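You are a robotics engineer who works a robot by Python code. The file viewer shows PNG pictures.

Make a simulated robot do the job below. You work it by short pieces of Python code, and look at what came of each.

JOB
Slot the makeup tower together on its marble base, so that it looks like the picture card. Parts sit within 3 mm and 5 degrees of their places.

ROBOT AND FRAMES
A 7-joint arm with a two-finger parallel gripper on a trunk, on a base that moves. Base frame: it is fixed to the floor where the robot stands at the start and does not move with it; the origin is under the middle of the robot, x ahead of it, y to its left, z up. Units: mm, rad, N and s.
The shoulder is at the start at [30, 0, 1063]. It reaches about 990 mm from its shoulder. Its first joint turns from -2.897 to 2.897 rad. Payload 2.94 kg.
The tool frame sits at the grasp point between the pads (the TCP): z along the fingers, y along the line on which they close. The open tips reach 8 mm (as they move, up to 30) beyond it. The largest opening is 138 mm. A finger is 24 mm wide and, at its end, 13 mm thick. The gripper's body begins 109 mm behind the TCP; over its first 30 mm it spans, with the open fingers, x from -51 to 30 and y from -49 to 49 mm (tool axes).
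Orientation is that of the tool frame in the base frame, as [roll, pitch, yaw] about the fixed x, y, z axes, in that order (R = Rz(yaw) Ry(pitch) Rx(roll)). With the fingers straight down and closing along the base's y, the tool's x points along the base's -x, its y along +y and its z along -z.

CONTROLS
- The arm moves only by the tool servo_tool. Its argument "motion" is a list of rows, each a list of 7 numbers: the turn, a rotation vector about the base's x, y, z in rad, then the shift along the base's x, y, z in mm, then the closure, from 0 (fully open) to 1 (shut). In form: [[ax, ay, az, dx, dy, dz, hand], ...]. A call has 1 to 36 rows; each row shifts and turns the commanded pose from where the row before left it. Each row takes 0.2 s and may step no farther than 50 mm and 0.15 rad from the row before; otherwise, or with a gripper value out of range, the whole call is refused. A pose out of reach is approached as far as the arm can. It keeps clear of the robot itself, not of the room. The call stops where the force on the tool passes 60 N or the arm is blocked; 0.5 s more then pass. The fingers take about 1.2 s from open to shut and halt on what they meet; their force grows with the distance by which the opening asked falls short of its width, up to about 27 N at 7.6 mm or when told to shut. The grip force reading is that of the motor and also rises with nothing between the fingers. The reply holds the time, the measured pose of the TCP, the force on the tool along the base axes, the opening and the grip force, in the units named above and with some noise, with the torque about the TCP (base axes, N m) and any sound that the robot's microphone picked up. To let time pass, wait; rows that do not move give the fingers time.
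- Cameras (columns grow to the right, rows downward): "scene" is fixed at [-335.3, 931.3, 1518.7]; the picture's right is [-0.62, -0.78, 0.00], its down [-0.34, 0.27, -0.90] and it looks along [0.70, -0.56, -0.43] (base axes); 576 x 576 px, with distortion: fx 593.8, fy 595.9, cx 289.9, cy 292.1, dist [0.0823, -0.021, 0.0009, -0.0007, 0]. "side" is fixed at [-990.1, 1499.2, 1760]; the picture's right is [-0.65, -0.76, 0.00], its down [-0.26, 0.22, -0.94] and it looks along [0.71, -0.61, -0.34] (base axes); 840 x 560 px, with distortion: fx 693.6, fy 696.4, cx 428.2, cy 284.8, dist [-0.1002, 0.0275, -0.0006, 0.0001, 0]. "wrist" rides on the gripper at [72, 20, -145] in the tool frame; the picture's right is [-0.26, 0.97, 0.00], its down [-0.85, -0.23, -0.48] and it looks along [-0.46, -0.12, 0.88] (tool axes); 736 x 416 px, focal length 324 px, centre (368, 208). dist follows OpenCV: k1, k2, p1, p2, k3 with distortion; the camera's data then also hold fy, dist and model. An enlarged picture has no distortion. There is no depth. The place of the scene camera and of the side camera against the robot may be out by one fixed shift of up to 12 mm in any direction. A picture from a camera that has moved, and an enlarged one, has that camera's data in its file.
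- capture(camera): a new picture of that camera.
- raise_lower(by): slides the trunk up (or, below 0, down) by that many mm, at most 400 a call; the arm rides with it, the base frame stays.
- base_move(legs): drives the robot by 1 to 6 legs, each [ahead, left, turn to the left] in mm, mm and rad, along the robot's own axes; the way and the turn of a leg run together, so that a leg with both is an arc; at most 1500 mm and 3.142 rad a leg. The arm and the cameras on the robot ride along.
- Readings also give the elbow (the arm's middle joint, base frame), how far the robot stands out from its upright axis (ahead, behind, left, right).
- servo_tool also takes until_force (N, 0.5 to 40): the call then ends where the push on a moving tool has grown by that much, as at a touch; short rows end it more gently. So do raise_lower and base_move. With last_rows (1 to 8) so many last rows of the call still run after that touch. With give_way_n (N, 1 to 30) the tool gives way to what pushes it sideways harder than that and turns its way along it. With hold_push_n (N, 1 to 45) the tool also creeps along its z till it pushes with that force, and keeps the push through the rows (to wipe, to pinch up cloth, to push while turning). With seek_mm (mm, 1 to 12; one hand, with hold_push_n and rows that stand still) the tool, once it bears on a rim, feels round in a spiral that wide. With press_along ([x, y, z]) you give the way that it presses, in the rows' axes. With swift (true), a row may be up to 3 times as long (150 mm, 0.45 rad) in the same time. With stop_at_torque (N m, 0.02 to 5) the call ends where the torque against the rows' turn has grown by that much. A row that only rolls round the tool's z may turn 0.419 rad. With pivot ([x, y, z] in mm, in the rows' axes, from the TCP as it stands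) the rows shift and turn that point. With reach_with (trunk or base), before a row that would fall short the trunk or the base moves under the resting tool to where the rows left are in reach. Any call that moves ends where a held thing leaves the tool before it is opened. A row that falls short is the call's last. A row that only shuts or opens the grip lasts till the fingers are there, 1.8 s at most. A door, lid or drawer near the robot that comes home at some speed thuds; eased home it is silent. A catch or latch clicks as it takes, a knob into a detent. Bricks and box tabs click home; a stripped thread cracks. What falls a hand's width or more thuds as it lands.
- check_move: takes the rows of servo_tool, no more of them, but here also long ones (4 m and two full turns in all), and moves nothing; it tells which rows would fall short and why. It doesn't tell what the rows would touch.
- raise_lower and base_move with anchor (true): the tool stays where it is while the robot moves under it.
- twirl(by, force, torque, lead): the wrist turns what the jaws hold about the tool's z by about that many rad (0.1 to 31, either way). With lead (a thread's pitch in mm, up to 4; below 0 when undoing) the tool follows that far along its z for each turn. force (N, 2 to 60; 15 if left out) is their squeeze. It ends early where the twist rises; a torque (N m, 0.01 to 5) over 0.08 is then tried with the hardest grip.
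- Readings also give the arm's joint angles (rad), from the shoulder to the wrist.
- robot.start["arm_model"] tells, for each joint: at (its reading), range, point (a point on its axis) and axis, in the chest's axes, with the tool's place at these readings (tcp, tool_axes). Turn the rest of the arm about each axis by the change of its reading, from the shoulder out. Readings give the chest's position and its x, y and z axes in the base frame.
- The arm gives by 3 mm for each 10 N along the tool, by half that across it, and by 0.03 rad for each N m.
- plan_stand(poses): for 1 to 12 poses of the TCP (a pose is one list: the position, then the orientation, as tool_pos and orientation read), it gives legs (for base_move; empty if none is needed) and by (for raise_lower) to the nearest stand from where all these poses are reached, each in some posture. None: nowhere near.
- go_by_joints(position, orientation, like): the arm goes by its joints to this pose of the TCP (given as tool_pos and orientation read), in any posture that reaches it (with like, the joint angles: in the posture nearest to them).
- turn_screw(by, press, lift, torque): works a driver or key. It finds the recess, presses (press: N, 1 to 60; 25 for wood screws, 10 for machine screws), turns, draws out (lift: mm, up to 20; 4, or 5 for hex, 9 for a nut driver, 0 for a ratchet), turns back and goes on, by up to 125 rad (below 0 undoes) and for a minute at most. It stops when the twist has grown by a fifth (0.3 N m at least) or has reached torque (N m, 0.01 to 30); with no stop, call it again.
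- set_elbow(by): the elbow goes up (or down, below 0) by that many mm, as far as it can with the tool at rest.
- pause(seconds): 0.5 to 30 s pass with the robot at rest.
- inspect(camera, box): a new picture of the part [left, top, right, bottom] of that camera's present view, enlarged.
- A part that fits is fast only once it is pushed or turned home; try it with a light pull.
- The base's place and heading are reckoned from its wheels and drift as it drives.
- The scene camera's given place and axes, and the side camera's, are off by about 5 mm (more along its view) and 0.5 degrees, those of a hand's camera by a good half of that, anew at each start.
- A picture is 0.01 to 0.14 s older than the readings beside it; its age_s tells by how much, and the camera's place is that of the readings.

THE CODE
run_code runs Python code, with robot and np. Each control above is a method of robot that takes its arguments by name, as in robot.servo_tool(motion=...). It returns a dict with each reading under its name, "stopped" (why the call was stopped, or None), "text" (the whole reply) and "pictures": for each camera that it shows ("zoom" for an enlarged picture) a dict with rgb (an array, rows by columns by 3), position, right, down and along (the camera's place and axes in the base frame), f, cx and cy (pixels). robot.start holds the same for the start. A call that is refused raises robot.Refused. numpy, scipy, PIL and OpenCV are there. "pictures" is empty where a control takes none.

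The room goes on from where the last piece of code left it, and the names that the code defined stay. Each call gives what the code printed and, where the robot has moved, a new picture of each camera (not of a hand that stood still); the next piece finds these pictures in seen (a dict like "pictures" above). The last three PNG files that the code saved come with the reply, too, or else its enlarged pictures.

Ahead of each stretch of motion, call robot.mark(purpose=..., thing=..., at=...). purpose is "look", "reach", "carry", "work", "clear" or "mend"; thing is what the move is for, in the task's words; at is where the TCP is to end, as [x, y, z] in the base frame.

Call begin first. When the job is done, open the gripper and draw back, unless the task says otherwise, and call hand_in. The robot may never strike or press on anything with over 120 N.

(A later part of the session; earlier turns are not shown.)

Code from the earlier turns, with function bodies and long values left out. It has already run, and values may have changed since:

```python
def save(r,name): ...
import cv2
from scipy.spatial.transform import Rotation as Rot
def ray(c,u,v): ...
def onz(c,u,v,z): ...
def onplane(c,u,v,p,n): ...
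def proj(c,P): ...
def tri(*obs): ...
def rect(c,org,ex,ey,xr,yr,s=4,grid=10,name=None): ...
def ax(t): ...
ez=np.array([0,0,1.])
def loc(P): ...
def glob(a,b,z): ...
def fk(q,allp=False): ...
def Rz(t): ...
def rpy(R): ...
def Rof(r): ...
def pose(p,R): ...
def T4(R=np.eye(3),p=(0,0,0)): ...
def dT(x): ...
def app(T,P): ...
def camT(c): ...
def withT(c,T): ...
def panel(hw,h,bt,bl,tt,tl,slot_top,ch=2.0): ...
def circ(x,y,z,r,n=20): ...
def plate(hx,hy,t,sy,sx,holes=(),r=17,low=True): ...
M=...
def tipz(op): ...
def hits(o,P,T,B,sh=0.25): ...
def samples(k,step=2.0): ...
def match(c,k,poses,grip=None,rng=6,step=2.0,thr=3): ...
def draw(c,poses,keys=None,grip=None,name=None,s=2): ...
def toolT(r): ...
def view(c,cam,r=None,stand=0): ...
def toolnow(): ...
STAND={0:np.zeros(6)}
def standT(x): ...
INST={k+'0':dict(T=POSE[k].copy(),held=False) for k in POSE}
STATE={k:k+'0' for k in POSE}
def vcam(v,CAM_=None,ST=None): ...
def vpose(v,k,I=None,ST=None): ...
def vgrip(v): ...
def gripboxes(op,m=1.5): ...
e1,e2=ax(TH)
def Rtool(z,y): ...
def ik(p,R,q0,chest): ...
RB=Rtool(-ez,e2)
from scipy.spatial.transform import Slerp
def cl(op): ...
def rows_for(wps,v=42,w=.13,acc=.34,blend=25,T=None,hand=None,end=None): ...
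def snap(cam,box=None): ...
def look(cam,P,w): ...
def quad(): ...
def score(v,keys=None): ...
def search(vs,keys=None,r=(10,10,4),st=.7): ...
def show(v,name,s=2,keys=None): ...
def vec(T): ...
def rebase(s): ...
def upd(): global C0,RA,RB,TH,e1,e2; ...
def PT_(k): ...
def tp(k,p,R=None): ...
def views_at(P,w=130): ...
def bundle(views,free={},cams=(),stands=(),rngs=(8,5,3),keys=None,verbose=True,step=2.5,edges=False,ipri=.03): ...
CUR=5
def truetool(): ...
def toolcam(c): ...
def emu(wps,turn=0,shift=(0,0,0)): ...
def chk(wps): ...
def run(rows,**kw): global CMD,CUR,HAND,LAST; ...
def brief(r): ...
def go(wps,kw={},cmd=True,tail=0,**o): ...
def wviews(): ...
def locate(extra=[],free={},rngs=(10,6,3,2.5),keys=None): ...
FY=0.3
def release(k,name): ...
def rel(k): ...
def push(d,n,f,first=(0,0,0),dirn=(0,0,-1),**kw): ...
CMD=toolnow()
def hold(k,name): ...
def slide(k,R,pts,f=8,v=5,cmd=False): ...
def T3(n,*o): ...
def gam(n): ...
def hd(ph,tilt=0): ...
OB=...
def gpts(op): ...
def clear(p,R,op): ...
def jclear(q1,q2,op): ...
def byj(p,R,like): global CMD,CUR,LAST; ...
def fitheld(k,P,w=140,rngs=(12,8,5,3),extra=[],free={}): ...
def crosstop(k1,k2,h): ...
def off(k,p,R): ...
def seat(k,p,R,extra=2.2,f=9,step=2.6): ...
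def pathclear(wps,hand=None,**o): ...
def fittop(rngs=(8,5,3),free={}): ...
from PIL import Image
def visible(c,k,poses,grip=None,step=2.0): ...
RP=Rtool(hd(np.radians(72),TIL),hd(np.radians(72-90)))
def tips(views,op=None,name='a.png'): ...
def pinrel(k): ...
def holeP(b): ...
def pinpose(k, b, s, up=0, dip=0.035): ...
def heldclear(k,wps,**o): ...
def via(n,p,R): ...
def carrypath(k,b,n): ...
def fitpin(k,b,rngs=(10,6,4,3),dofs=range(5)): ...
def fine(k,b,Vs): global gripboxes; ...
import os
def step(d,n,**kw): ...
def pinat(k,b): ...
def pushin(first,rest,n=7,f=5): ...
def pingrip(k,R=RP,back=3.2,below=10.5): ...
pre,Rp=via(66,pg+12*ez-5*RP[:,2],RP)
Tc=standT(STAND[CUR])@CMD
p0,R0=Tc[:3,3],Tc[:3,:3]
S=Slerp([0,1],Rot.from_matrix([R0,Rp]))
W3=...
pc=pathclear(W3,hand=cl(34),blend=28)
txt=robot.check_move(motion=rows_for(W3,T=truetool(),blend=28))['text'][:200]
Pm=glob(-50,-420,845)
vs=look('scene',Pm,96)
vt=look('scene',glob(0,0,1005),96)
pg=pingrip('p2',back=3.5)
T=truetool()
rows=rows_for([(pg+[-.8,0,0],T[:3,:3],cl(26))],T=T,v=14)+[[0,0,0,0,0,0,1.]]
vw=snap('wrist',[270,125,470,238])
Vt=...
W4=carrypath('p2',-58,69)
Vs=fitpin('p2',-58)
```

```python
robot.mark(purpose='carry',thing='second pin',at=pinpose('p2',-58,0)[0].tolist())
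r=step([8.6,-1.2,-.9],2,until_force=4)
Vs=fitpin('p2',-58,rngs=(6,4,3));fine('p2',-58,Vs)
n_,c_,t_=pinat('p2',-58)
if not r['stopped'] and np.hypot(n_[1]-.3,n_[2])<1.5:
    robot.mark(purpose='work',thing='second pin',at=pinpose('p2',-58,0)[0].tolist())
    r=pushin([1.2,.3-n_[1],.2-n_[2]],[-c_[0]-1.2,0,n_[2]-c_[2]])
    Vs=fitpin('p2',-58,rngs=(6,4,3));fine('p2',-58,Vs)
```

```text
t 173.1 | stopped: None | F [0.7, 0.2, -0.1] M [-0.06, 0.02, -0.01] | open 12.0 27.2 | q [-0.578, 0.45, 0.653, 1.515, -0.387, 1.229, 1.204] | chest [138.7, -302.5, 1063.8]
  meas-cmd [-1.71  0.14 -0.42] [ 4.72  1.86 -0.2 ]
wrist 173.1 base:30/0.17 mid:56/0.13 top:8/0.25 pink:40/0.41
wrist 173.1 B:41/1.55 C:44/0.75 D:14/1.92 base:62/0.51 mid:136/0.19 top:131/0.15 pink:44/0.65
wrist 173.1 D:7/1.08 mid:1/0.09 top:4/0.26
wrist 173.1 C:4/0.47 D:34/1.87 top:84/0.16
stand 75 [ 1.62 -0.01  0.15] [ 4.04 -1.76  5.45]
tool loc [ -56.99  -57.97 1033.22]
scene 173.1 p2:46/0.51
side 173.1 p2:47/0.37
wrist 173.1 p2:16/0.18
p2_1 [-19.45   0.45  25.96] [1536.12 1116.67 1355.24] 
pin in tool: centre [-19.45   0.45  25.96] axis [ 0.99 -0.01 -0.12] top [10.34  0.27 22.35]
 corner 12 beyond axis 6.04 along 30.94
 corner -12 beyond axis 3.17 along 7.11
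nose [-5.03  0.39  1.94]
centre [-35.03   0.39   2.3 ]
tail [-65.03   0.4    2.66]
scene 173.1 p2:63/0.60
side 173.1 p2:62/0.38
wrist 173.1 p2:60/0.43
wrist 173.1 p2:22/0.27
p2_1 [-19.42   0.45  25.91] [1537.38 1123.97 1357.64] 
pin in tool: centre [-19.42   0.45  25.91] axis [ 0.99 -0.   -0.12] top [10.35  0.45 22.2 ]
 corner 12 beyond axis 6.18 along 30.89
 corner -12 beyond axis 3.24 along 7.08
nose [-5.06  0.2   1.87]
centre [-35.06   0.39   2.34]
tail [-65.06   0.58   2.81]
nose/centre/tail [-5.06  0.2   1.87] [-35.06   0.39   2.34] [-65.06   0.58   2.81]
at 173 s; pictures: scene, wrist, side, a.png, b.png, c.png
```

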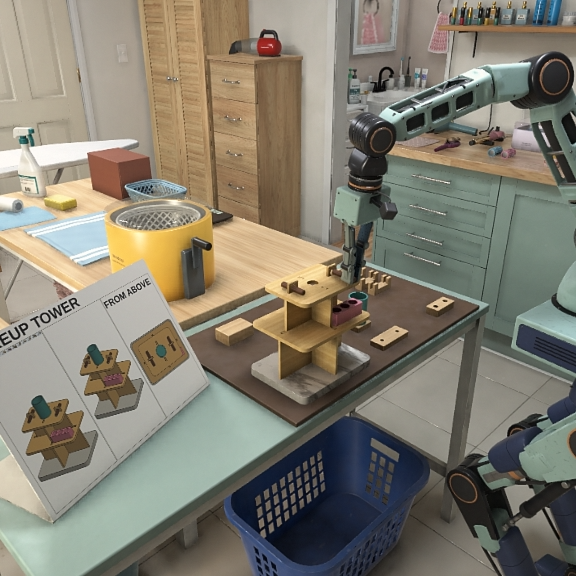

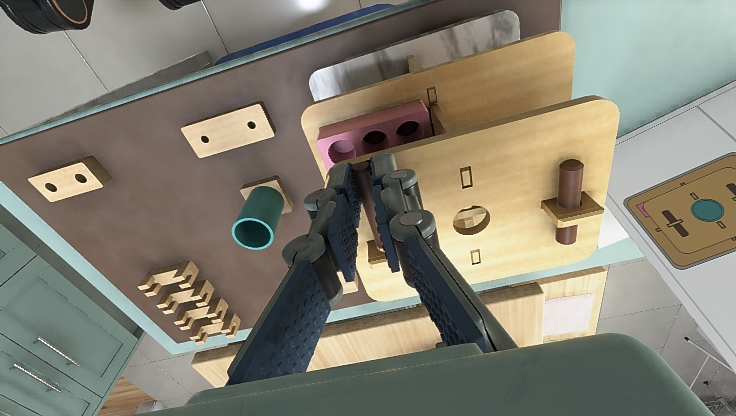

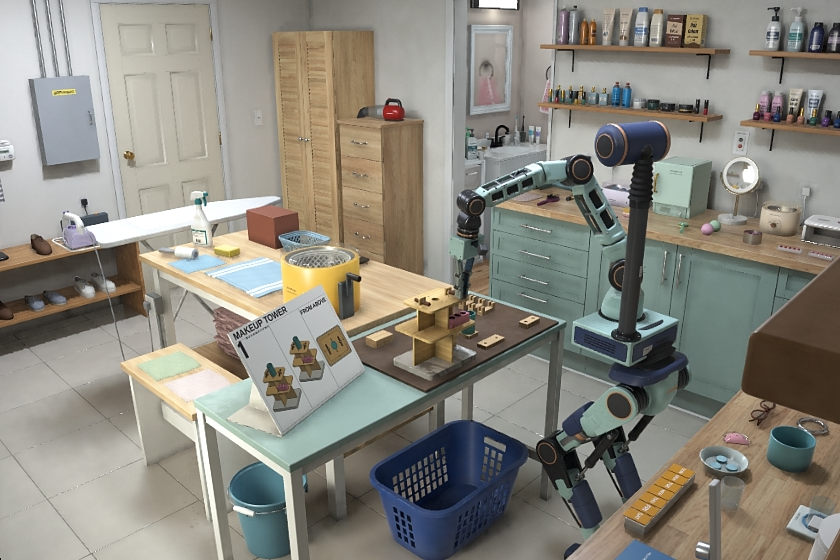

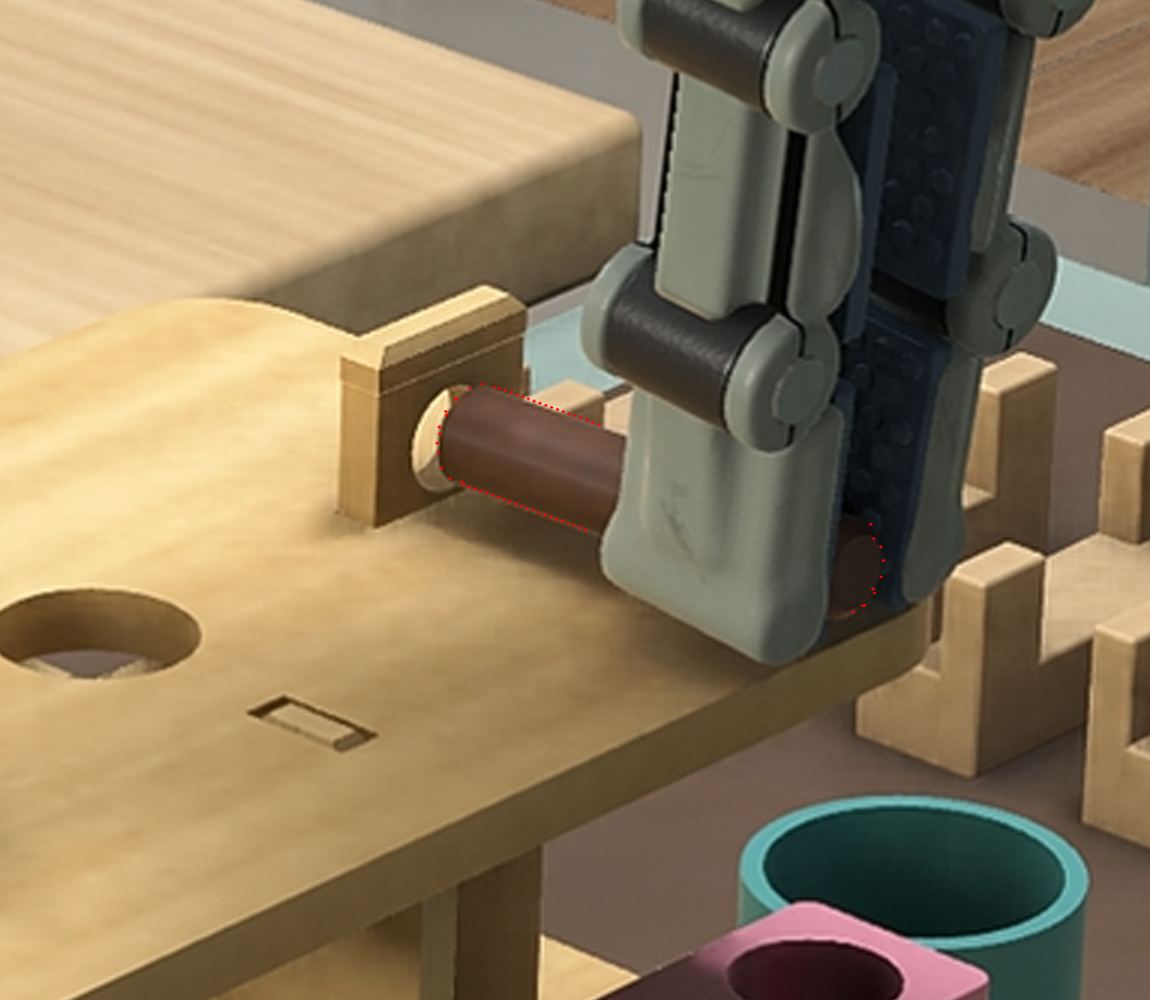

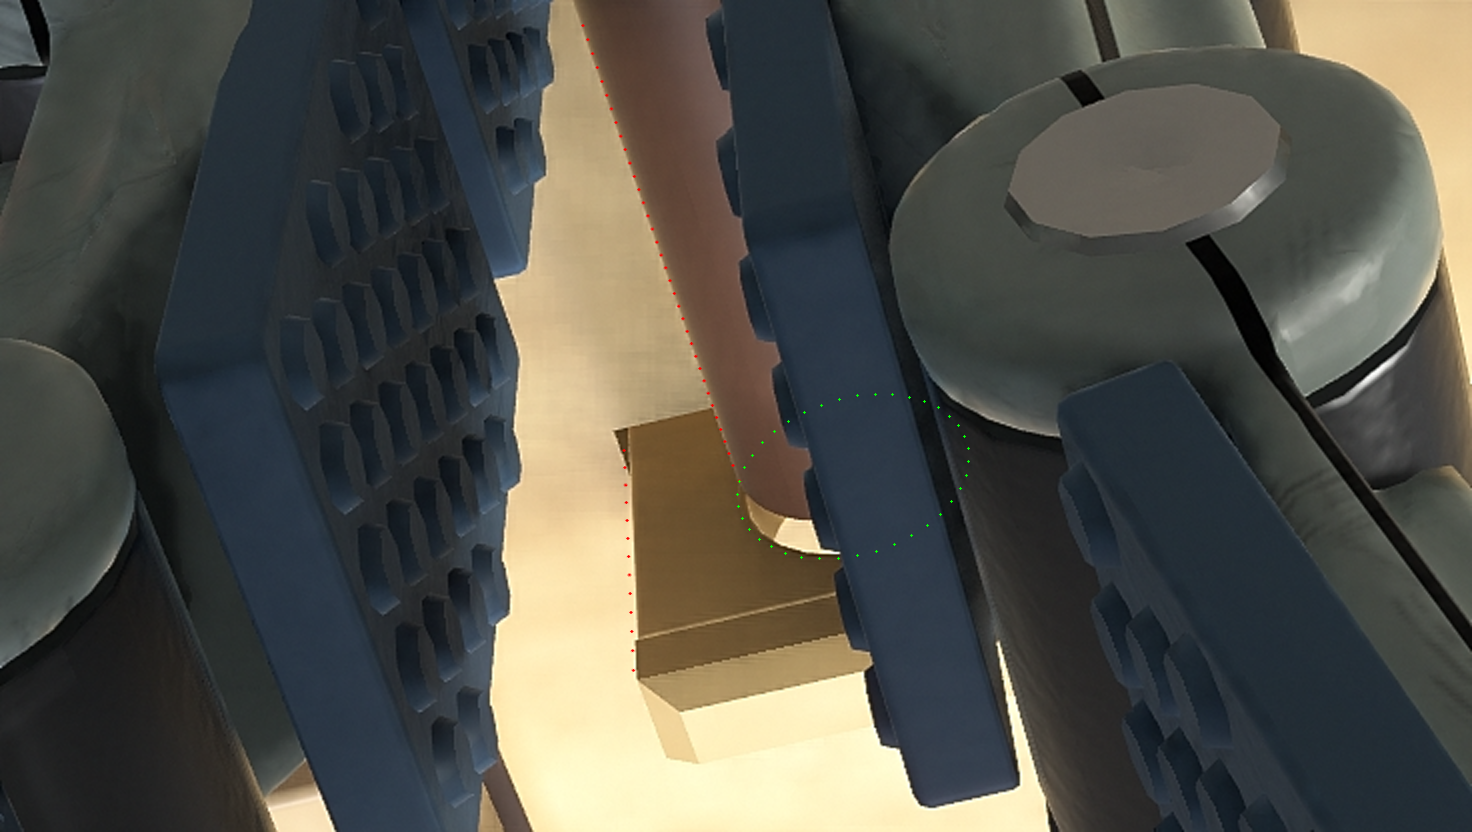

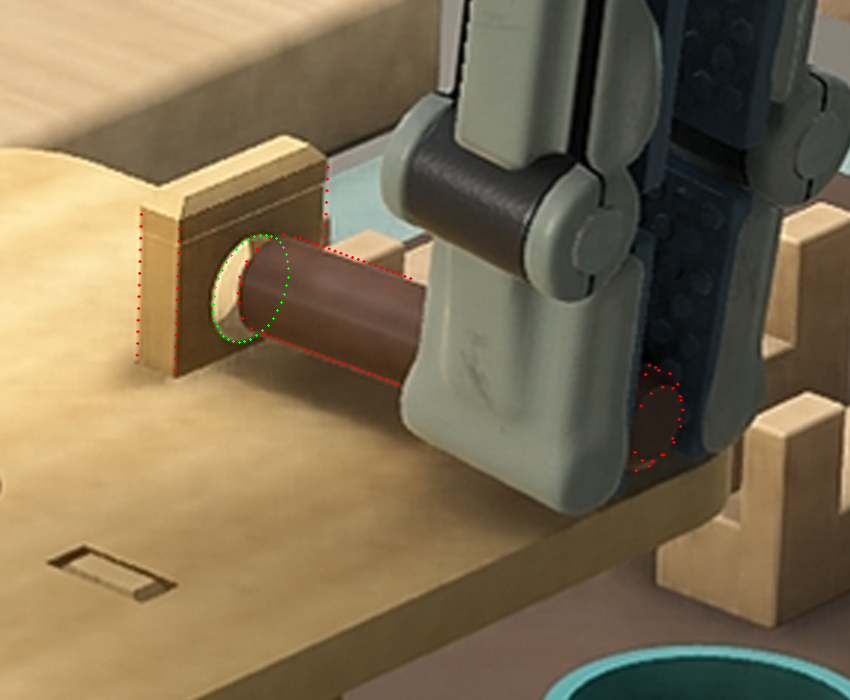

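```python
robot.mark(purpose='work',thing='second pin',at=pinpose('p2',-58,0)[0].tolist())
r=pushin([.9,.1,-1.8],[34.0,0,-.5],n=8)
Vs=fitpin('p2',-58,rngs=(6,4,3));fine('p2',-58,Vs)
```

```text
t 175.5 | stopped: None | F [-0.2, -1.1, 0.8] M [-0.01, 0.02, -0.04] | open 12.0 26.7 | q [-0.546, 0.52, 0.663, 1.428, -0.428, 1.258, 1.164] | chest [138.6, -302.6, 1063.5]
  meas-cmd [ 0.02  0.89 -0.62] [ 3.11 -1.31 -0.95]
wrist 175.5 base:28/0.28 mid:59/0.24 top:30/1.82 pink:37/0.61
wrist 175.5 B:13/1.08 C:36/0.42 D:28/1.63 base:13/0.34 mid:71/0.39 top:154/0.46 pink:26/1.00
wrist 175.5 
wrist 175.5 C:4/1.40 D:4/1.45 top:60/0.25
stand 76 [-1.7 -2.2  1.5] [ 3.02 -3.56 -5.59]
tool loc [ -22.45  -58.53 1031.28]
scene 175.5 p2:43/0.49
side 175.5 p2:45/0.55
wrist 175.5 p2:16/1.36
p2_1 [-17.7    3.19  23.34] [1589.77 1068.4  1268.49] 
pin in tool: centre [-17.7    3.19  23.34] axis [ 0.98 -0.09 -0.16] top [11.81  0.49 18.63]
 corner 12 beyond axis 9.4 along 28.44
 corner -12 beyond axis 5.69 along 4.83
nose [27.53  4.68  1.53]
centre [-2.36  2.51  2.87]
tail [-32.25   0.33   4.21]
scene 175.5 p2:51/0.79
side 175.5 p2:53/0.76
wrist 175.5 p2:33/0.91
wrist 175.5 
p2_1 [-18.6    2.36  24.61] [1567.75 1072.26 1295.37] 
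pin in tool: centre [-18.6    2.36  24.61] axis [ 0.99 -0.07 -0.14] top [11.04  0.23 20.5 ]
 corner 12 beyond axis 7.73 along 29.73
 corner -12 beyond axis 4.49 along 6.02
nose [28.61  3.29  0.99]
centre [-1.34  1.67  1.71]
tail [-31.29   0.05   2.44]
at 176 s; pictures: scene, wrist, side, a.png, b.png, c.png
```

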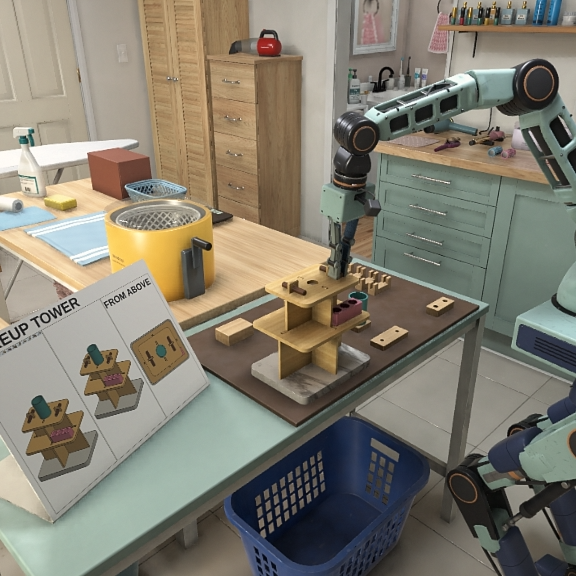

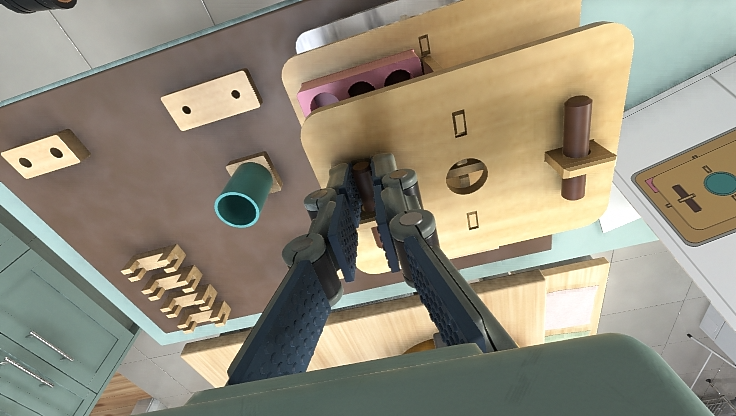

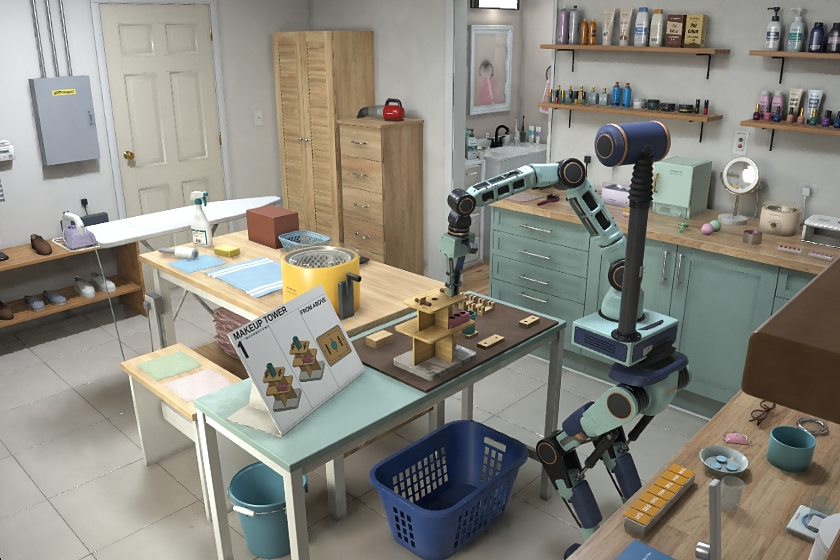

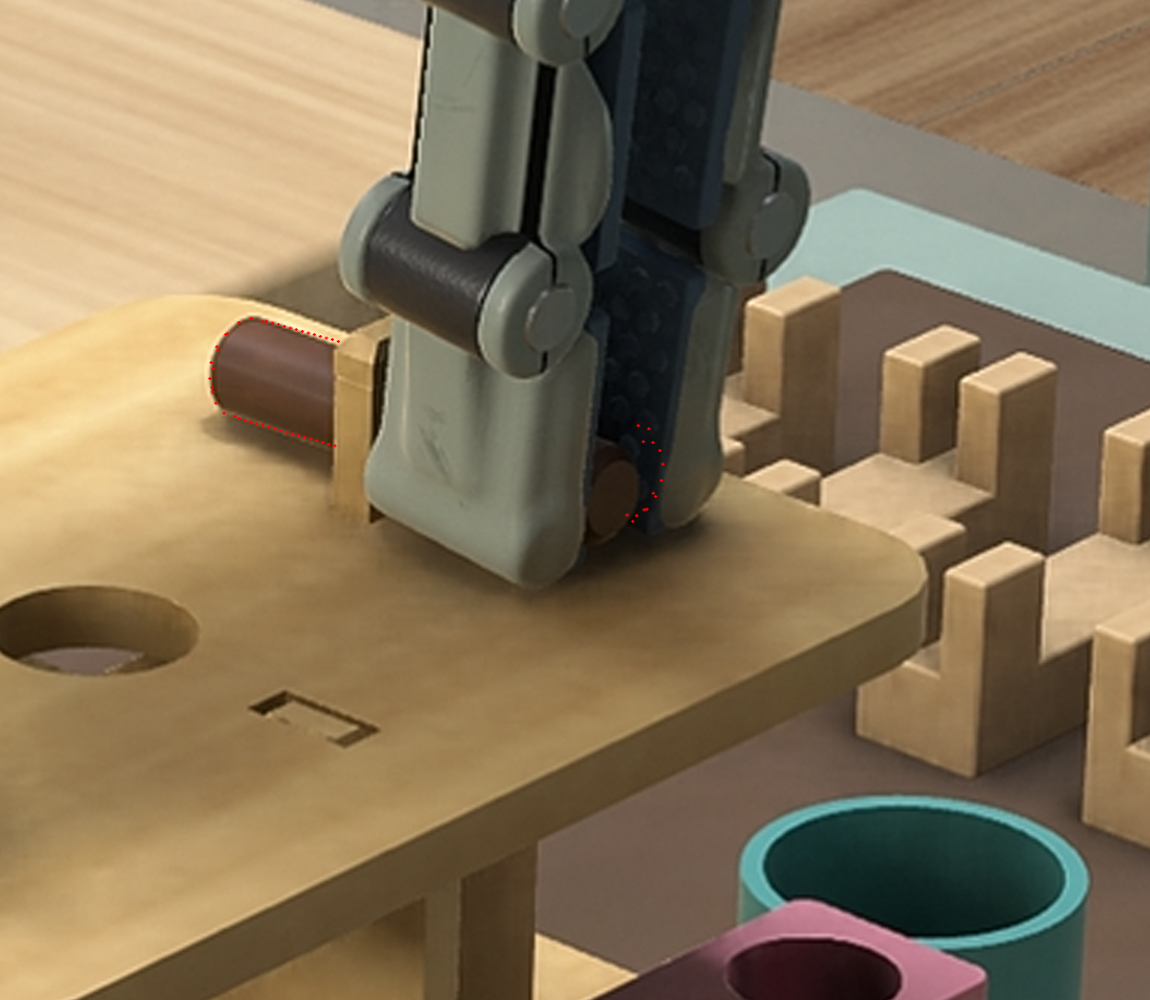

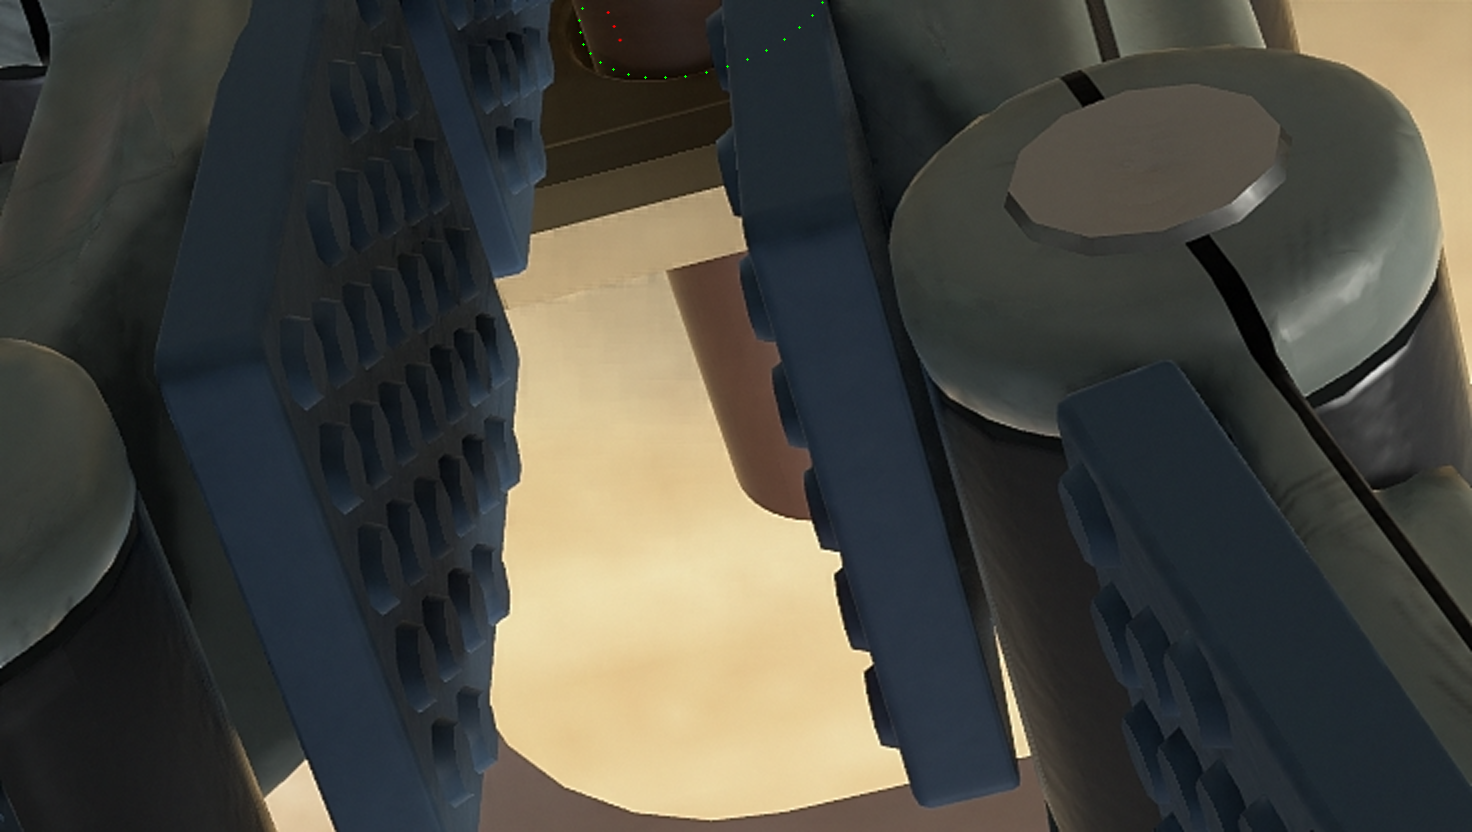

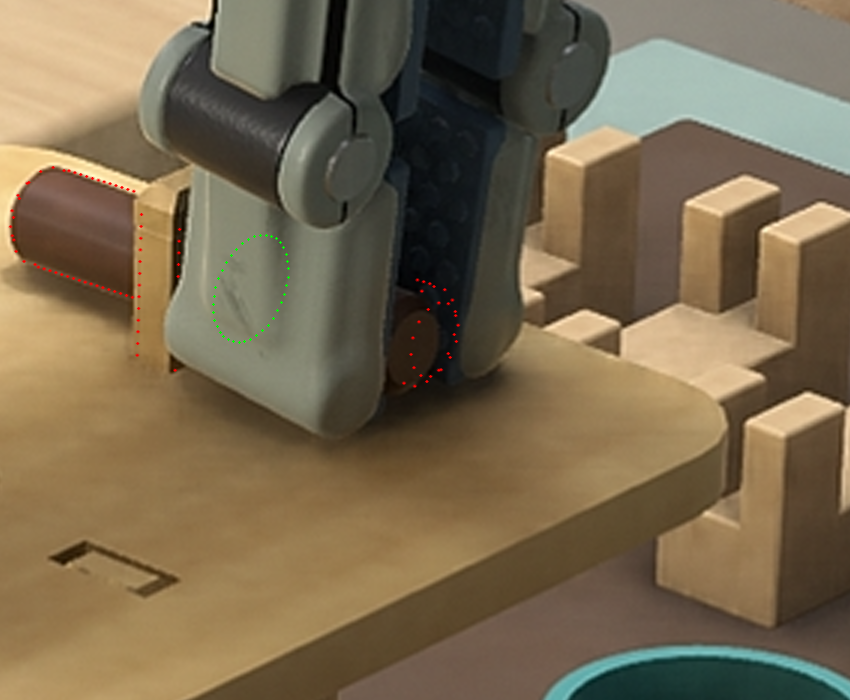

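```python
INST['p2_1']=dict(T=T4(Rot.from_rotvec([1.539,1.125,1.356]).as_matrix(),np.array([-19.43,.43,26.0])),held=True)
STAND[CUR]=STAND[75].copy()
def fresh(ks,tag):
    for k in ks:INST[k+tag]=dict(INST[STATE[k]]);STATE[k]=k+tag
fresh(['top','D','C','mid','pink','A','B','p1'],'_f')
Vf=[look('scene',glob(0,0,975),110),look('side',glob(0,0,975),140),look('scene',glob(0,0,865),130),look('scene',glob(0,-58,1005),96)]+wviews()
FR={'top_f':range(6),'D_f':(0,1,4,5),'C_f':(0,1,3,5),'mid_f':(0,1,5),'pink_f':(0,1,5),'A_f':(0,4,5),'B_f':(1,3,5),'p1_f':range(5)}
FR['C_f']=FR['B_f']=(0,1,3,4,5)
bundle(Vf,FR,stands=(CUR,),rngs=(10,6,4,3),ipri=.2)
for k in('A','B','mid','pink','C','D','top'):rel(k)
pinat('p1',58);pinat('p2',-58)
show(Vf[0],'a.png',2);show(Vf[5],'b.png',2);show(Vf[3],'c.png',2)
```

```text
scene 175.5 A:30/0.15 B:24/0.15 C:55/0.11 D:99/0.23 base:20/0.16 mid:303/0.08 top:291/0.14 pink:102/0.18 cup:35/0.21 p1:90/0.28 p2:42/0.55
side 175.5 A:53/0.13 B:54/0.15 C:54/0.21 D:103/0.29 base:40/0.06 mid:312/0.10 top:287/0.19 pink:101/0.18 cup:34/0.19 p1:91/0.42 p2:43/0.40
scene 175.5 A:85/0.22 B:82/0.13 C:56/0.11 D:92/0.29 base:197/0.10 mid:319/0.07 top:237/0.14 pink:103/0.17 cup:49/0.17 p1:90/0.23
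scene 175.5 C:48/0.16 D:86/0.21 mid:31/0.15 top:240/0.12 pink:104/0.24 cup:49/0.28 p1:80/0.31 p2:42/0.62
wrist 175.5 base:28/0.16 mid:59/0.05 top:31/0.08 pink:37/0.33 cup:30/0.20 p2:15/0.40 blk:76/0.13
wrist 175.5 B:18/0.84 C:39/0.58 D:28/0.58 base:12/0.07 mid:71/0.23 top:164/0.09 pink:26/0.20 p1:90/0.20 p2:4/0.44
wrist 175.5 top:1/0.01 cup:60/0.27 p2:1/0.13 blk:12/0.05
wrist 175.5 C:4/0.52 D:4/0.23 top:67/0.10 p1:30/0.20 p2:1/0.13
stand 76 [ 0.14 -1.    1.1 ] [1.36 0.63 0.45]
top_f [ 501.39  204.85 1000.24] [ -0.64   0.74 119.61] [   0.71   -0.38 1000.24]
D_f [501.02 205.06 917.18] [  1.51   6.07 117.33] [  0.36  -0.12 917.18]
C_f [501.01 204.99 917.28] [   1.77   -0.42 1692.49] [  0.35  -0.2  917.28]
mid_f [500.84 205.14 917.33] [  0.2    0.07 115.87] [  0.19  -0.03 917.33]
pink_f [459.99 149.7  917.17] [ -1.34   5.74 111.83] [-46.7  -50.45 917.17]
A_f [501.02 204.63 808.95] [  0.91   4.84 115.71] [  0.32  -0.56 808.95]
B_f [499.29 205.65 808.87] [   -1.24     9.65 -1447.71] [ -1.29   0.66 808.87]
p1_f [ 492.12  261.74 1007.1 ] [-1402.38 -1159.87  1530.  ] [  -2.02   57.2  1007.1 ]
A at [ 0.32 -0.56 -0.16] rot mrad (about a,b,z) [1.18 4.78 1.59]
B at [-1.29  0.66 -0.24] rot mrad (about a,b,z) [5.84 6.72 8.95]
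mid at [  0.19  -0.03 108.22] rot mrad (about a,b,z) [0.21 0.06 1.75]
pink at [-46.7  -50.45 108.06] rot mrad (about a,b,z) [-1.01  5.8  -2.3 ]
C at [  0.35  -0.2  108.17] rot mrad (about a,b,z) [1.42 0.77 7.57]
D at [  0.36  -0.12 108.07] rot mrad (about a,b,z) [1.85 5.97 3.21]
top at [  0.71  -0.38 191.13] rot mrad (about a,b,z) [-0.6   0.78  5.49]
nose/centre/tail [27.26  0.21 -0.07] [-2.73 -0.53 -0.34] [-32.72  -1.28  -0.61]
nose/centre/tail [30.4   0.1  -0.35] [0.4  0.43 0.16] [-29.59   0.76   0.68]
at 176 s; pictures: a.png, b.png, c.png
```

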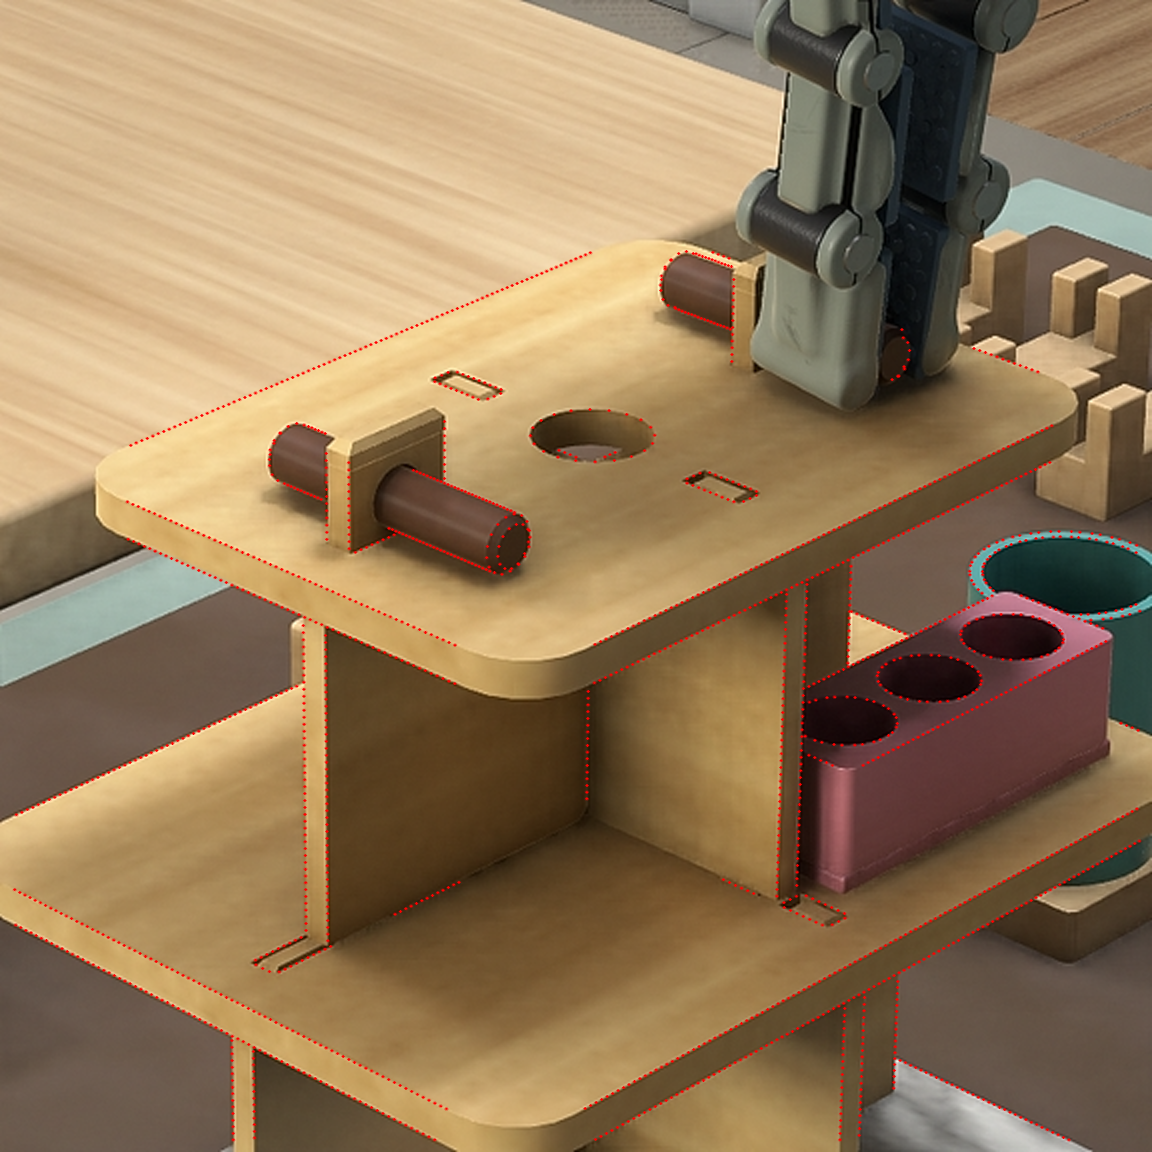

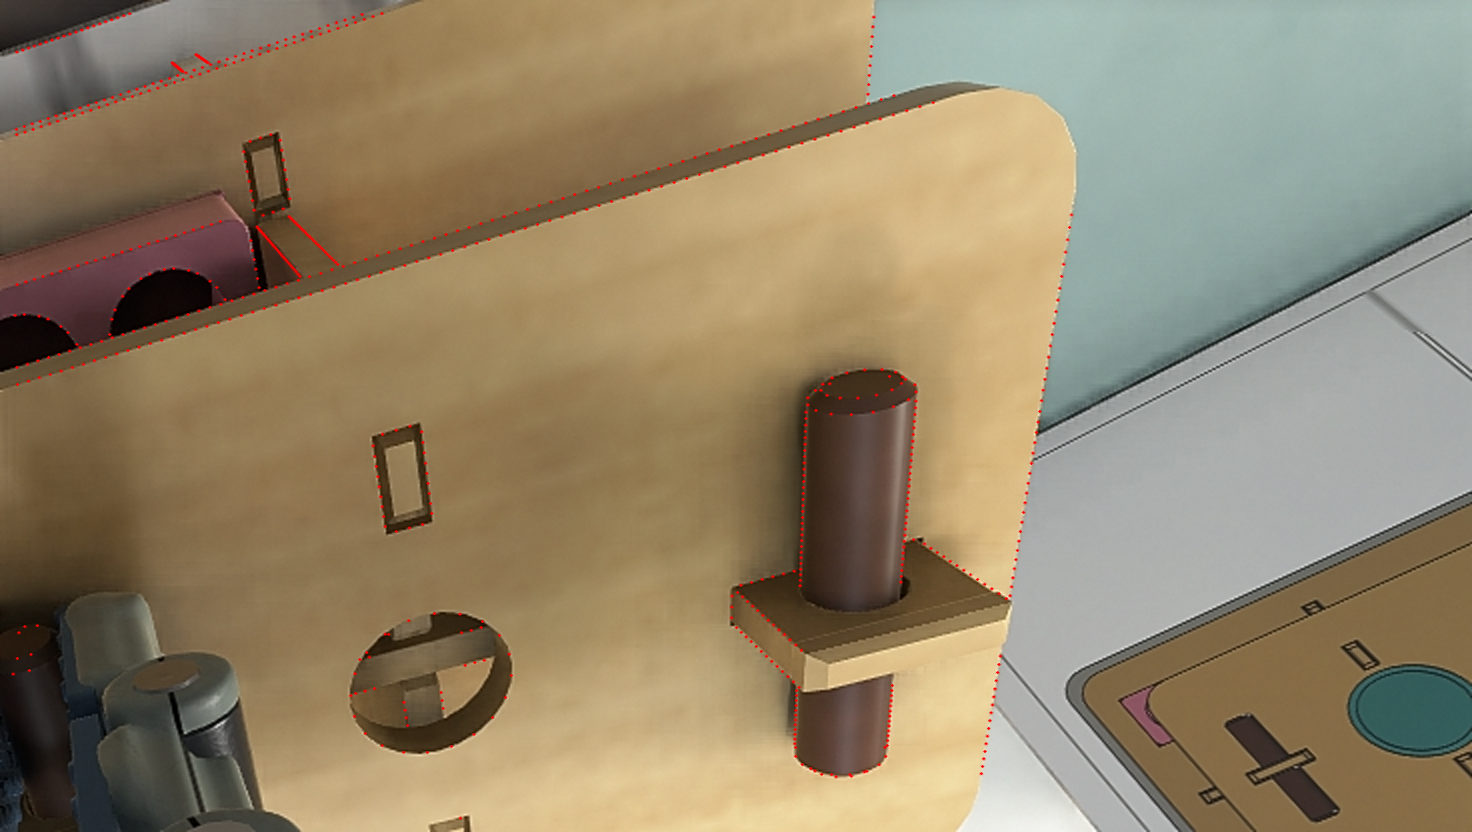

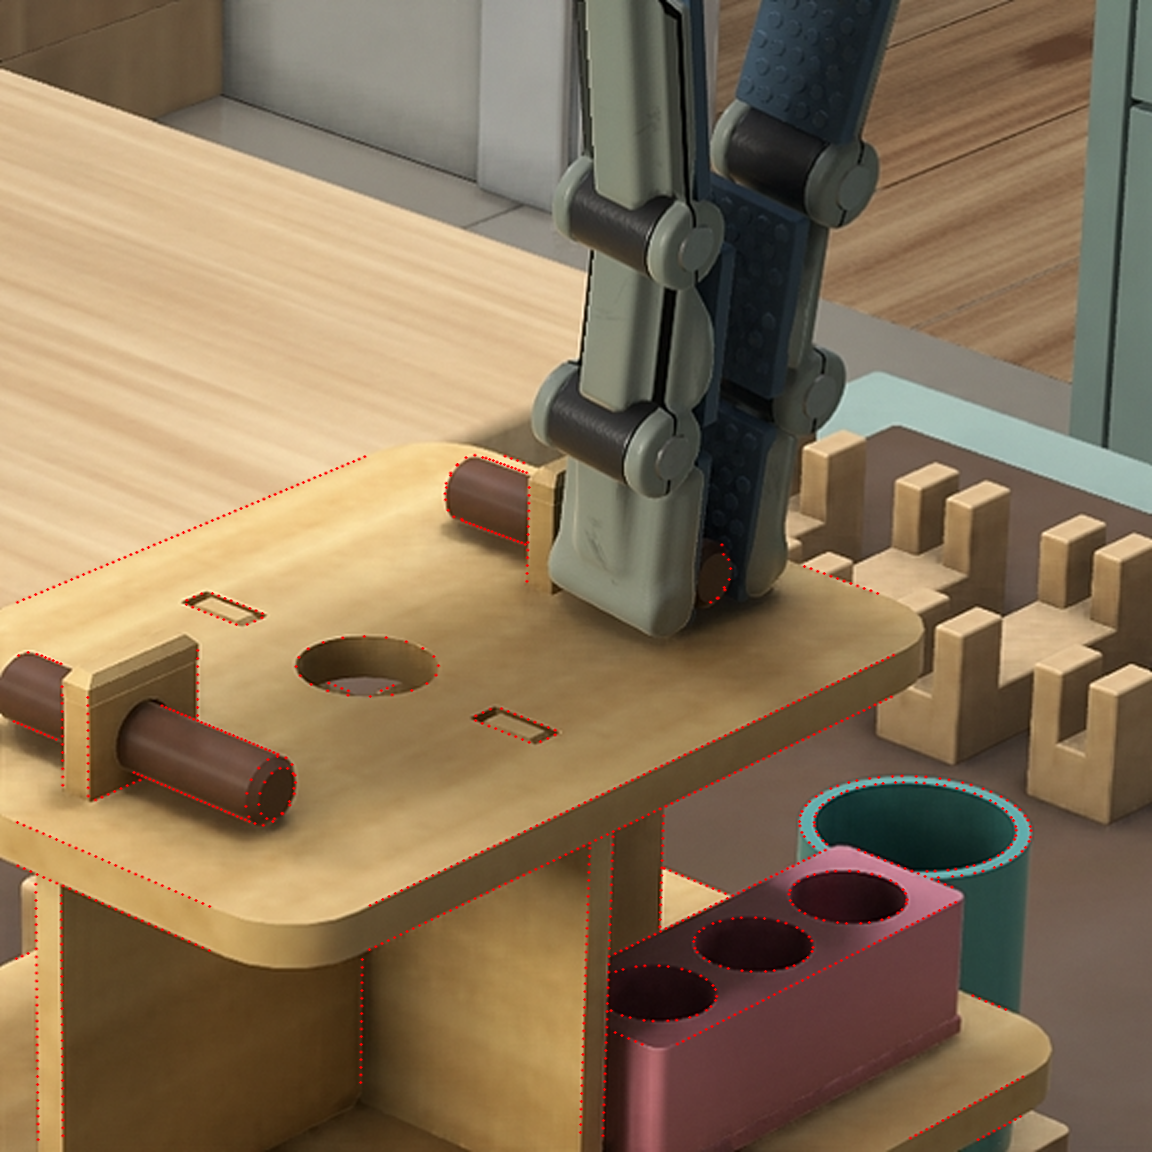

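```python
import time
def strip(v,b=58): 
    rect(vcam(v),glob(0,b-.5,1007),-e1,ez,(-42,42),(-14,20),s=14,grid=5,name='/tmp/t.png');im=np.array(Image.open('/tmp/t.png'));os.remove('/tmp/t.png');cv2.putText(im,str(v['t']),(20,40),0,1,(255,255,255),2);return im
time.sleep(2.5)
vn=look('scene',glob(0,58,1005),60)
Image.fromarray(np.vstack([strip(v) for v in(vt,Vt[2],vn)])).save('a.png');print(vn['c'].keys(), robot.capture(camera='scene')['text'][:200])
```

```text
dict_keys(['position', 'right', 'down', 'along', 'f', 'cx', 'cy', 'age_s', 'rgb', 'sm']) taken
at 176 s; pictures: a.png
```

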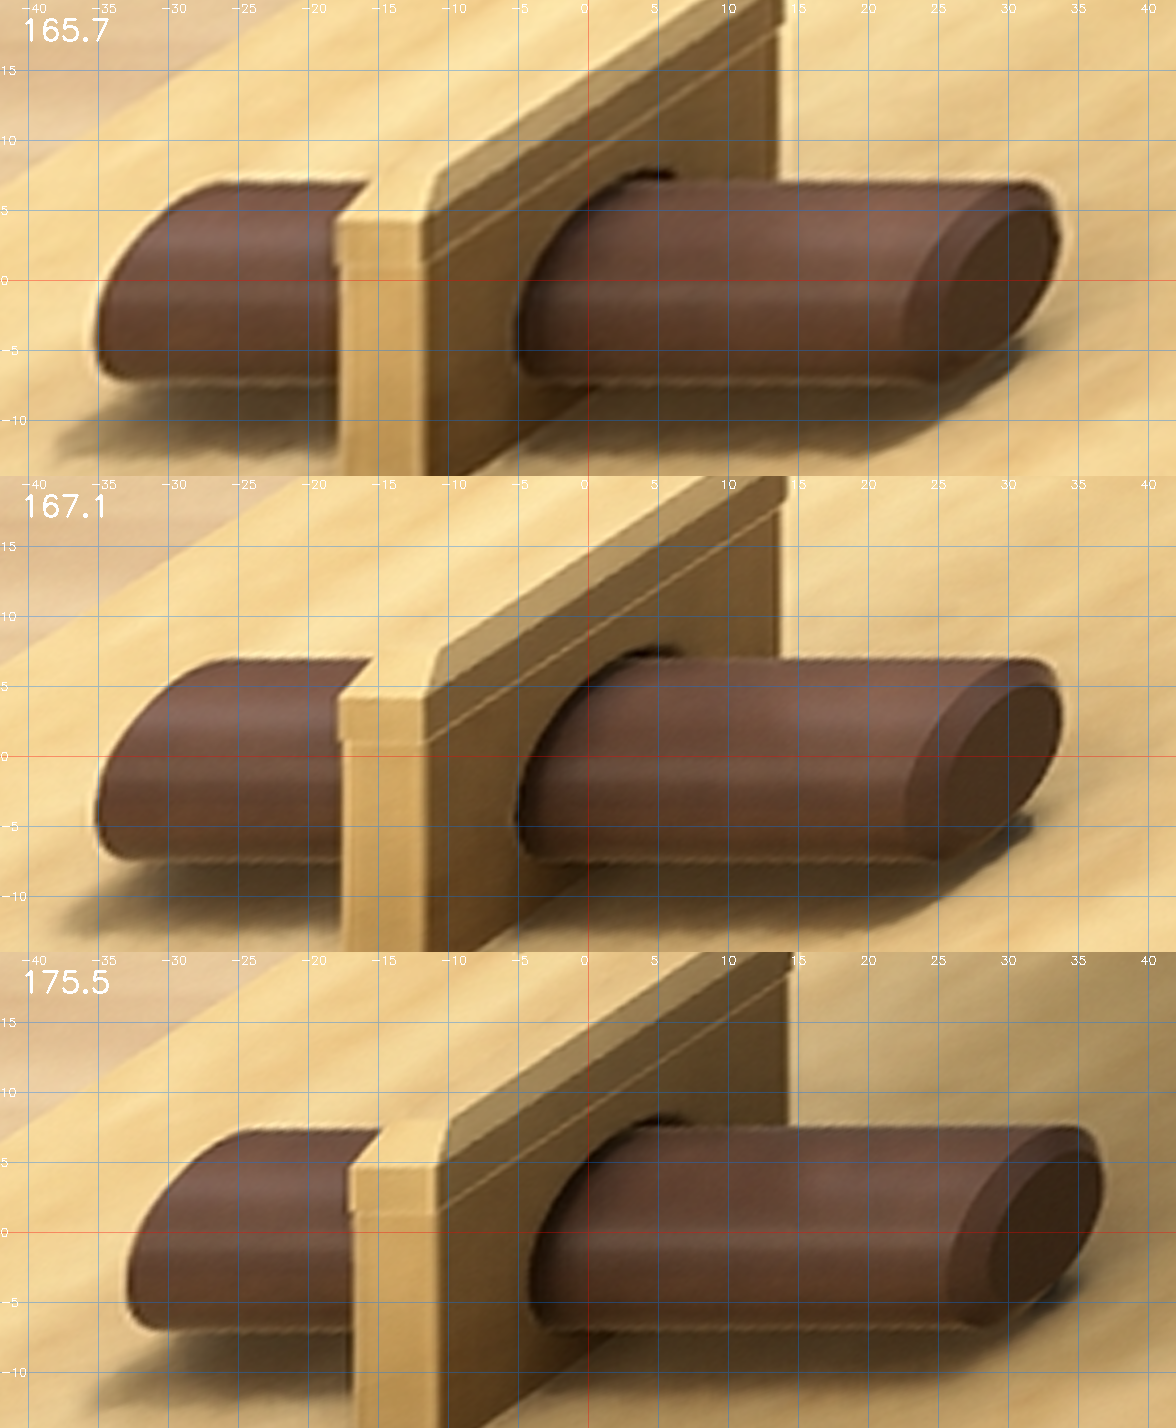

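```python
M['cup']['cyl']=[(23.5,3,68)]
print(M['cup']['E'].reshape(-1,3)[:,2].min(),M['cup']['B'][:,:,2].ravel());rel('cup')
def cupgrip(): return app(PT_('cup'),np.array([[0,0,70-27.]]))[0]-RB@np.array([0,FY,tipz(47)])
pg=cupgrip()
Tc=standT(STAND[CUR])@CMD;p0,R0=Tc[:3,3],Tc[:3,:3]
OB.pop('pins');OB['pin2']=[(-31,-65,1000),(32,-51,1014)];OB['pin1']=[(-33,51,1000),(31,65,1014)]
W5=[(p0+48*ez-6*e1,R0,cl(38)),(glob(18,-165,1062),RB,cl(60)),(pg+95*ez,RB,cl(78)),(pg+9*ez,RB,cl(76))]
pc=pathclear(W5,hand=cl(34),blend=26,end=.3);print(pc)
txt=robot.check_move(motion=rows_for(W5,T=truetool(),blend=26))['text'][:200];print(txt)
assert txt.startswith('every') and min(x[1] for x in pc[2:])>9
release('p2','p2_2')
robot.mark(purpose='clear',thing='second pin',at=(p0+2*ez).tolist())
run([[0,0,0,0,0,0,cl(20)],[0,0,0,-.4,0,2,cl(34)]])
robot.mark(purpose='reach',thing='teal cup',at=pg.tolist())
r=go(W5,blend=26,end=.3)
V=locate(keys=['cup','base','pink','mid','A','B','blk','top'])
print(np.linalg.inv(truetool())@PT_('cup'))
vt=look('scene',glob(0,0,1005),96);show(vt,'b.png',2,['p1','p2']);show(snap('wrist'),'c.png',2)
```

```text
70.0 [ 0. 70.  0. 70.  0. 70.  0. 70.  0. 70.  0. 70.  0. 70.  0. 70.]
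cup at [  49.97 -220.07   -3.77] rot mrad (about a,b,z) [0. 0. 0.]
[('tabs', 2), ('tabs', 11), ('tabs', 24), ('tabs', 18), ('tabs', 35), ('top', 46), ('top', 56), ('tower', 64), ('cup', 44), ('cup', 17), ('cup', 13), ('cup', 13)]
every row is in reach
t 176.9 | stopped: None | F [0.4, -0.5, 0.2] M [0.0, -0.03, 0.0] | open 33.6 0.0 | q [-0.548, 0.52, 0.661, 1.421, -0.426, 1.265, 1.164] | chest [138.7, -302.5, 1063.5]
  meas-cmd [-0.9   1.16  0.42] [ 3.86 -1.8  -0.22]
t 179.7 | stopped: None | F [-0.2, 0.7, 0.9] M [0.0, 0.0, -0.01] | open 75.6 0.0 | q [-0.209, 0.599, 0.562, 1.737, -0.386, 0.923, 0.819] | chest [138.7, -302.5, 1063.8]
  meas-cmd [-0.64  1.05 -0.15] [-2.1   6.58  0.56]
  err [-0.66  1.29 -0.41] [-2.13  6.56  0.72] loc [  49.46 -219.02  886.92]
wrist 179.7 cup:67/0.46 blk:36/0.77
wrist 179.7 A:72/1.12 base:65/0.55 mid:58/0.19 cup:64/0.13
wrist 179.7 cup:30/0.33
wrist 179.7 mid:15/0.48 cup:31/0.25
stand 78 [-0.86 -1.25  0.06] [ 1.95 -4.76 -2.98]
tool loc [  48.23 -219.06  885.73]
[[-1.    0.    0.   -1.85]
 [ 0.    1.   -0.   -0.89]
 [-0.   -0.   -1.   80.39]
 [ 0.    0.    0.    1.  ]]
at 180 s; pictures: scene, wrist, side, b.png, c.png
```

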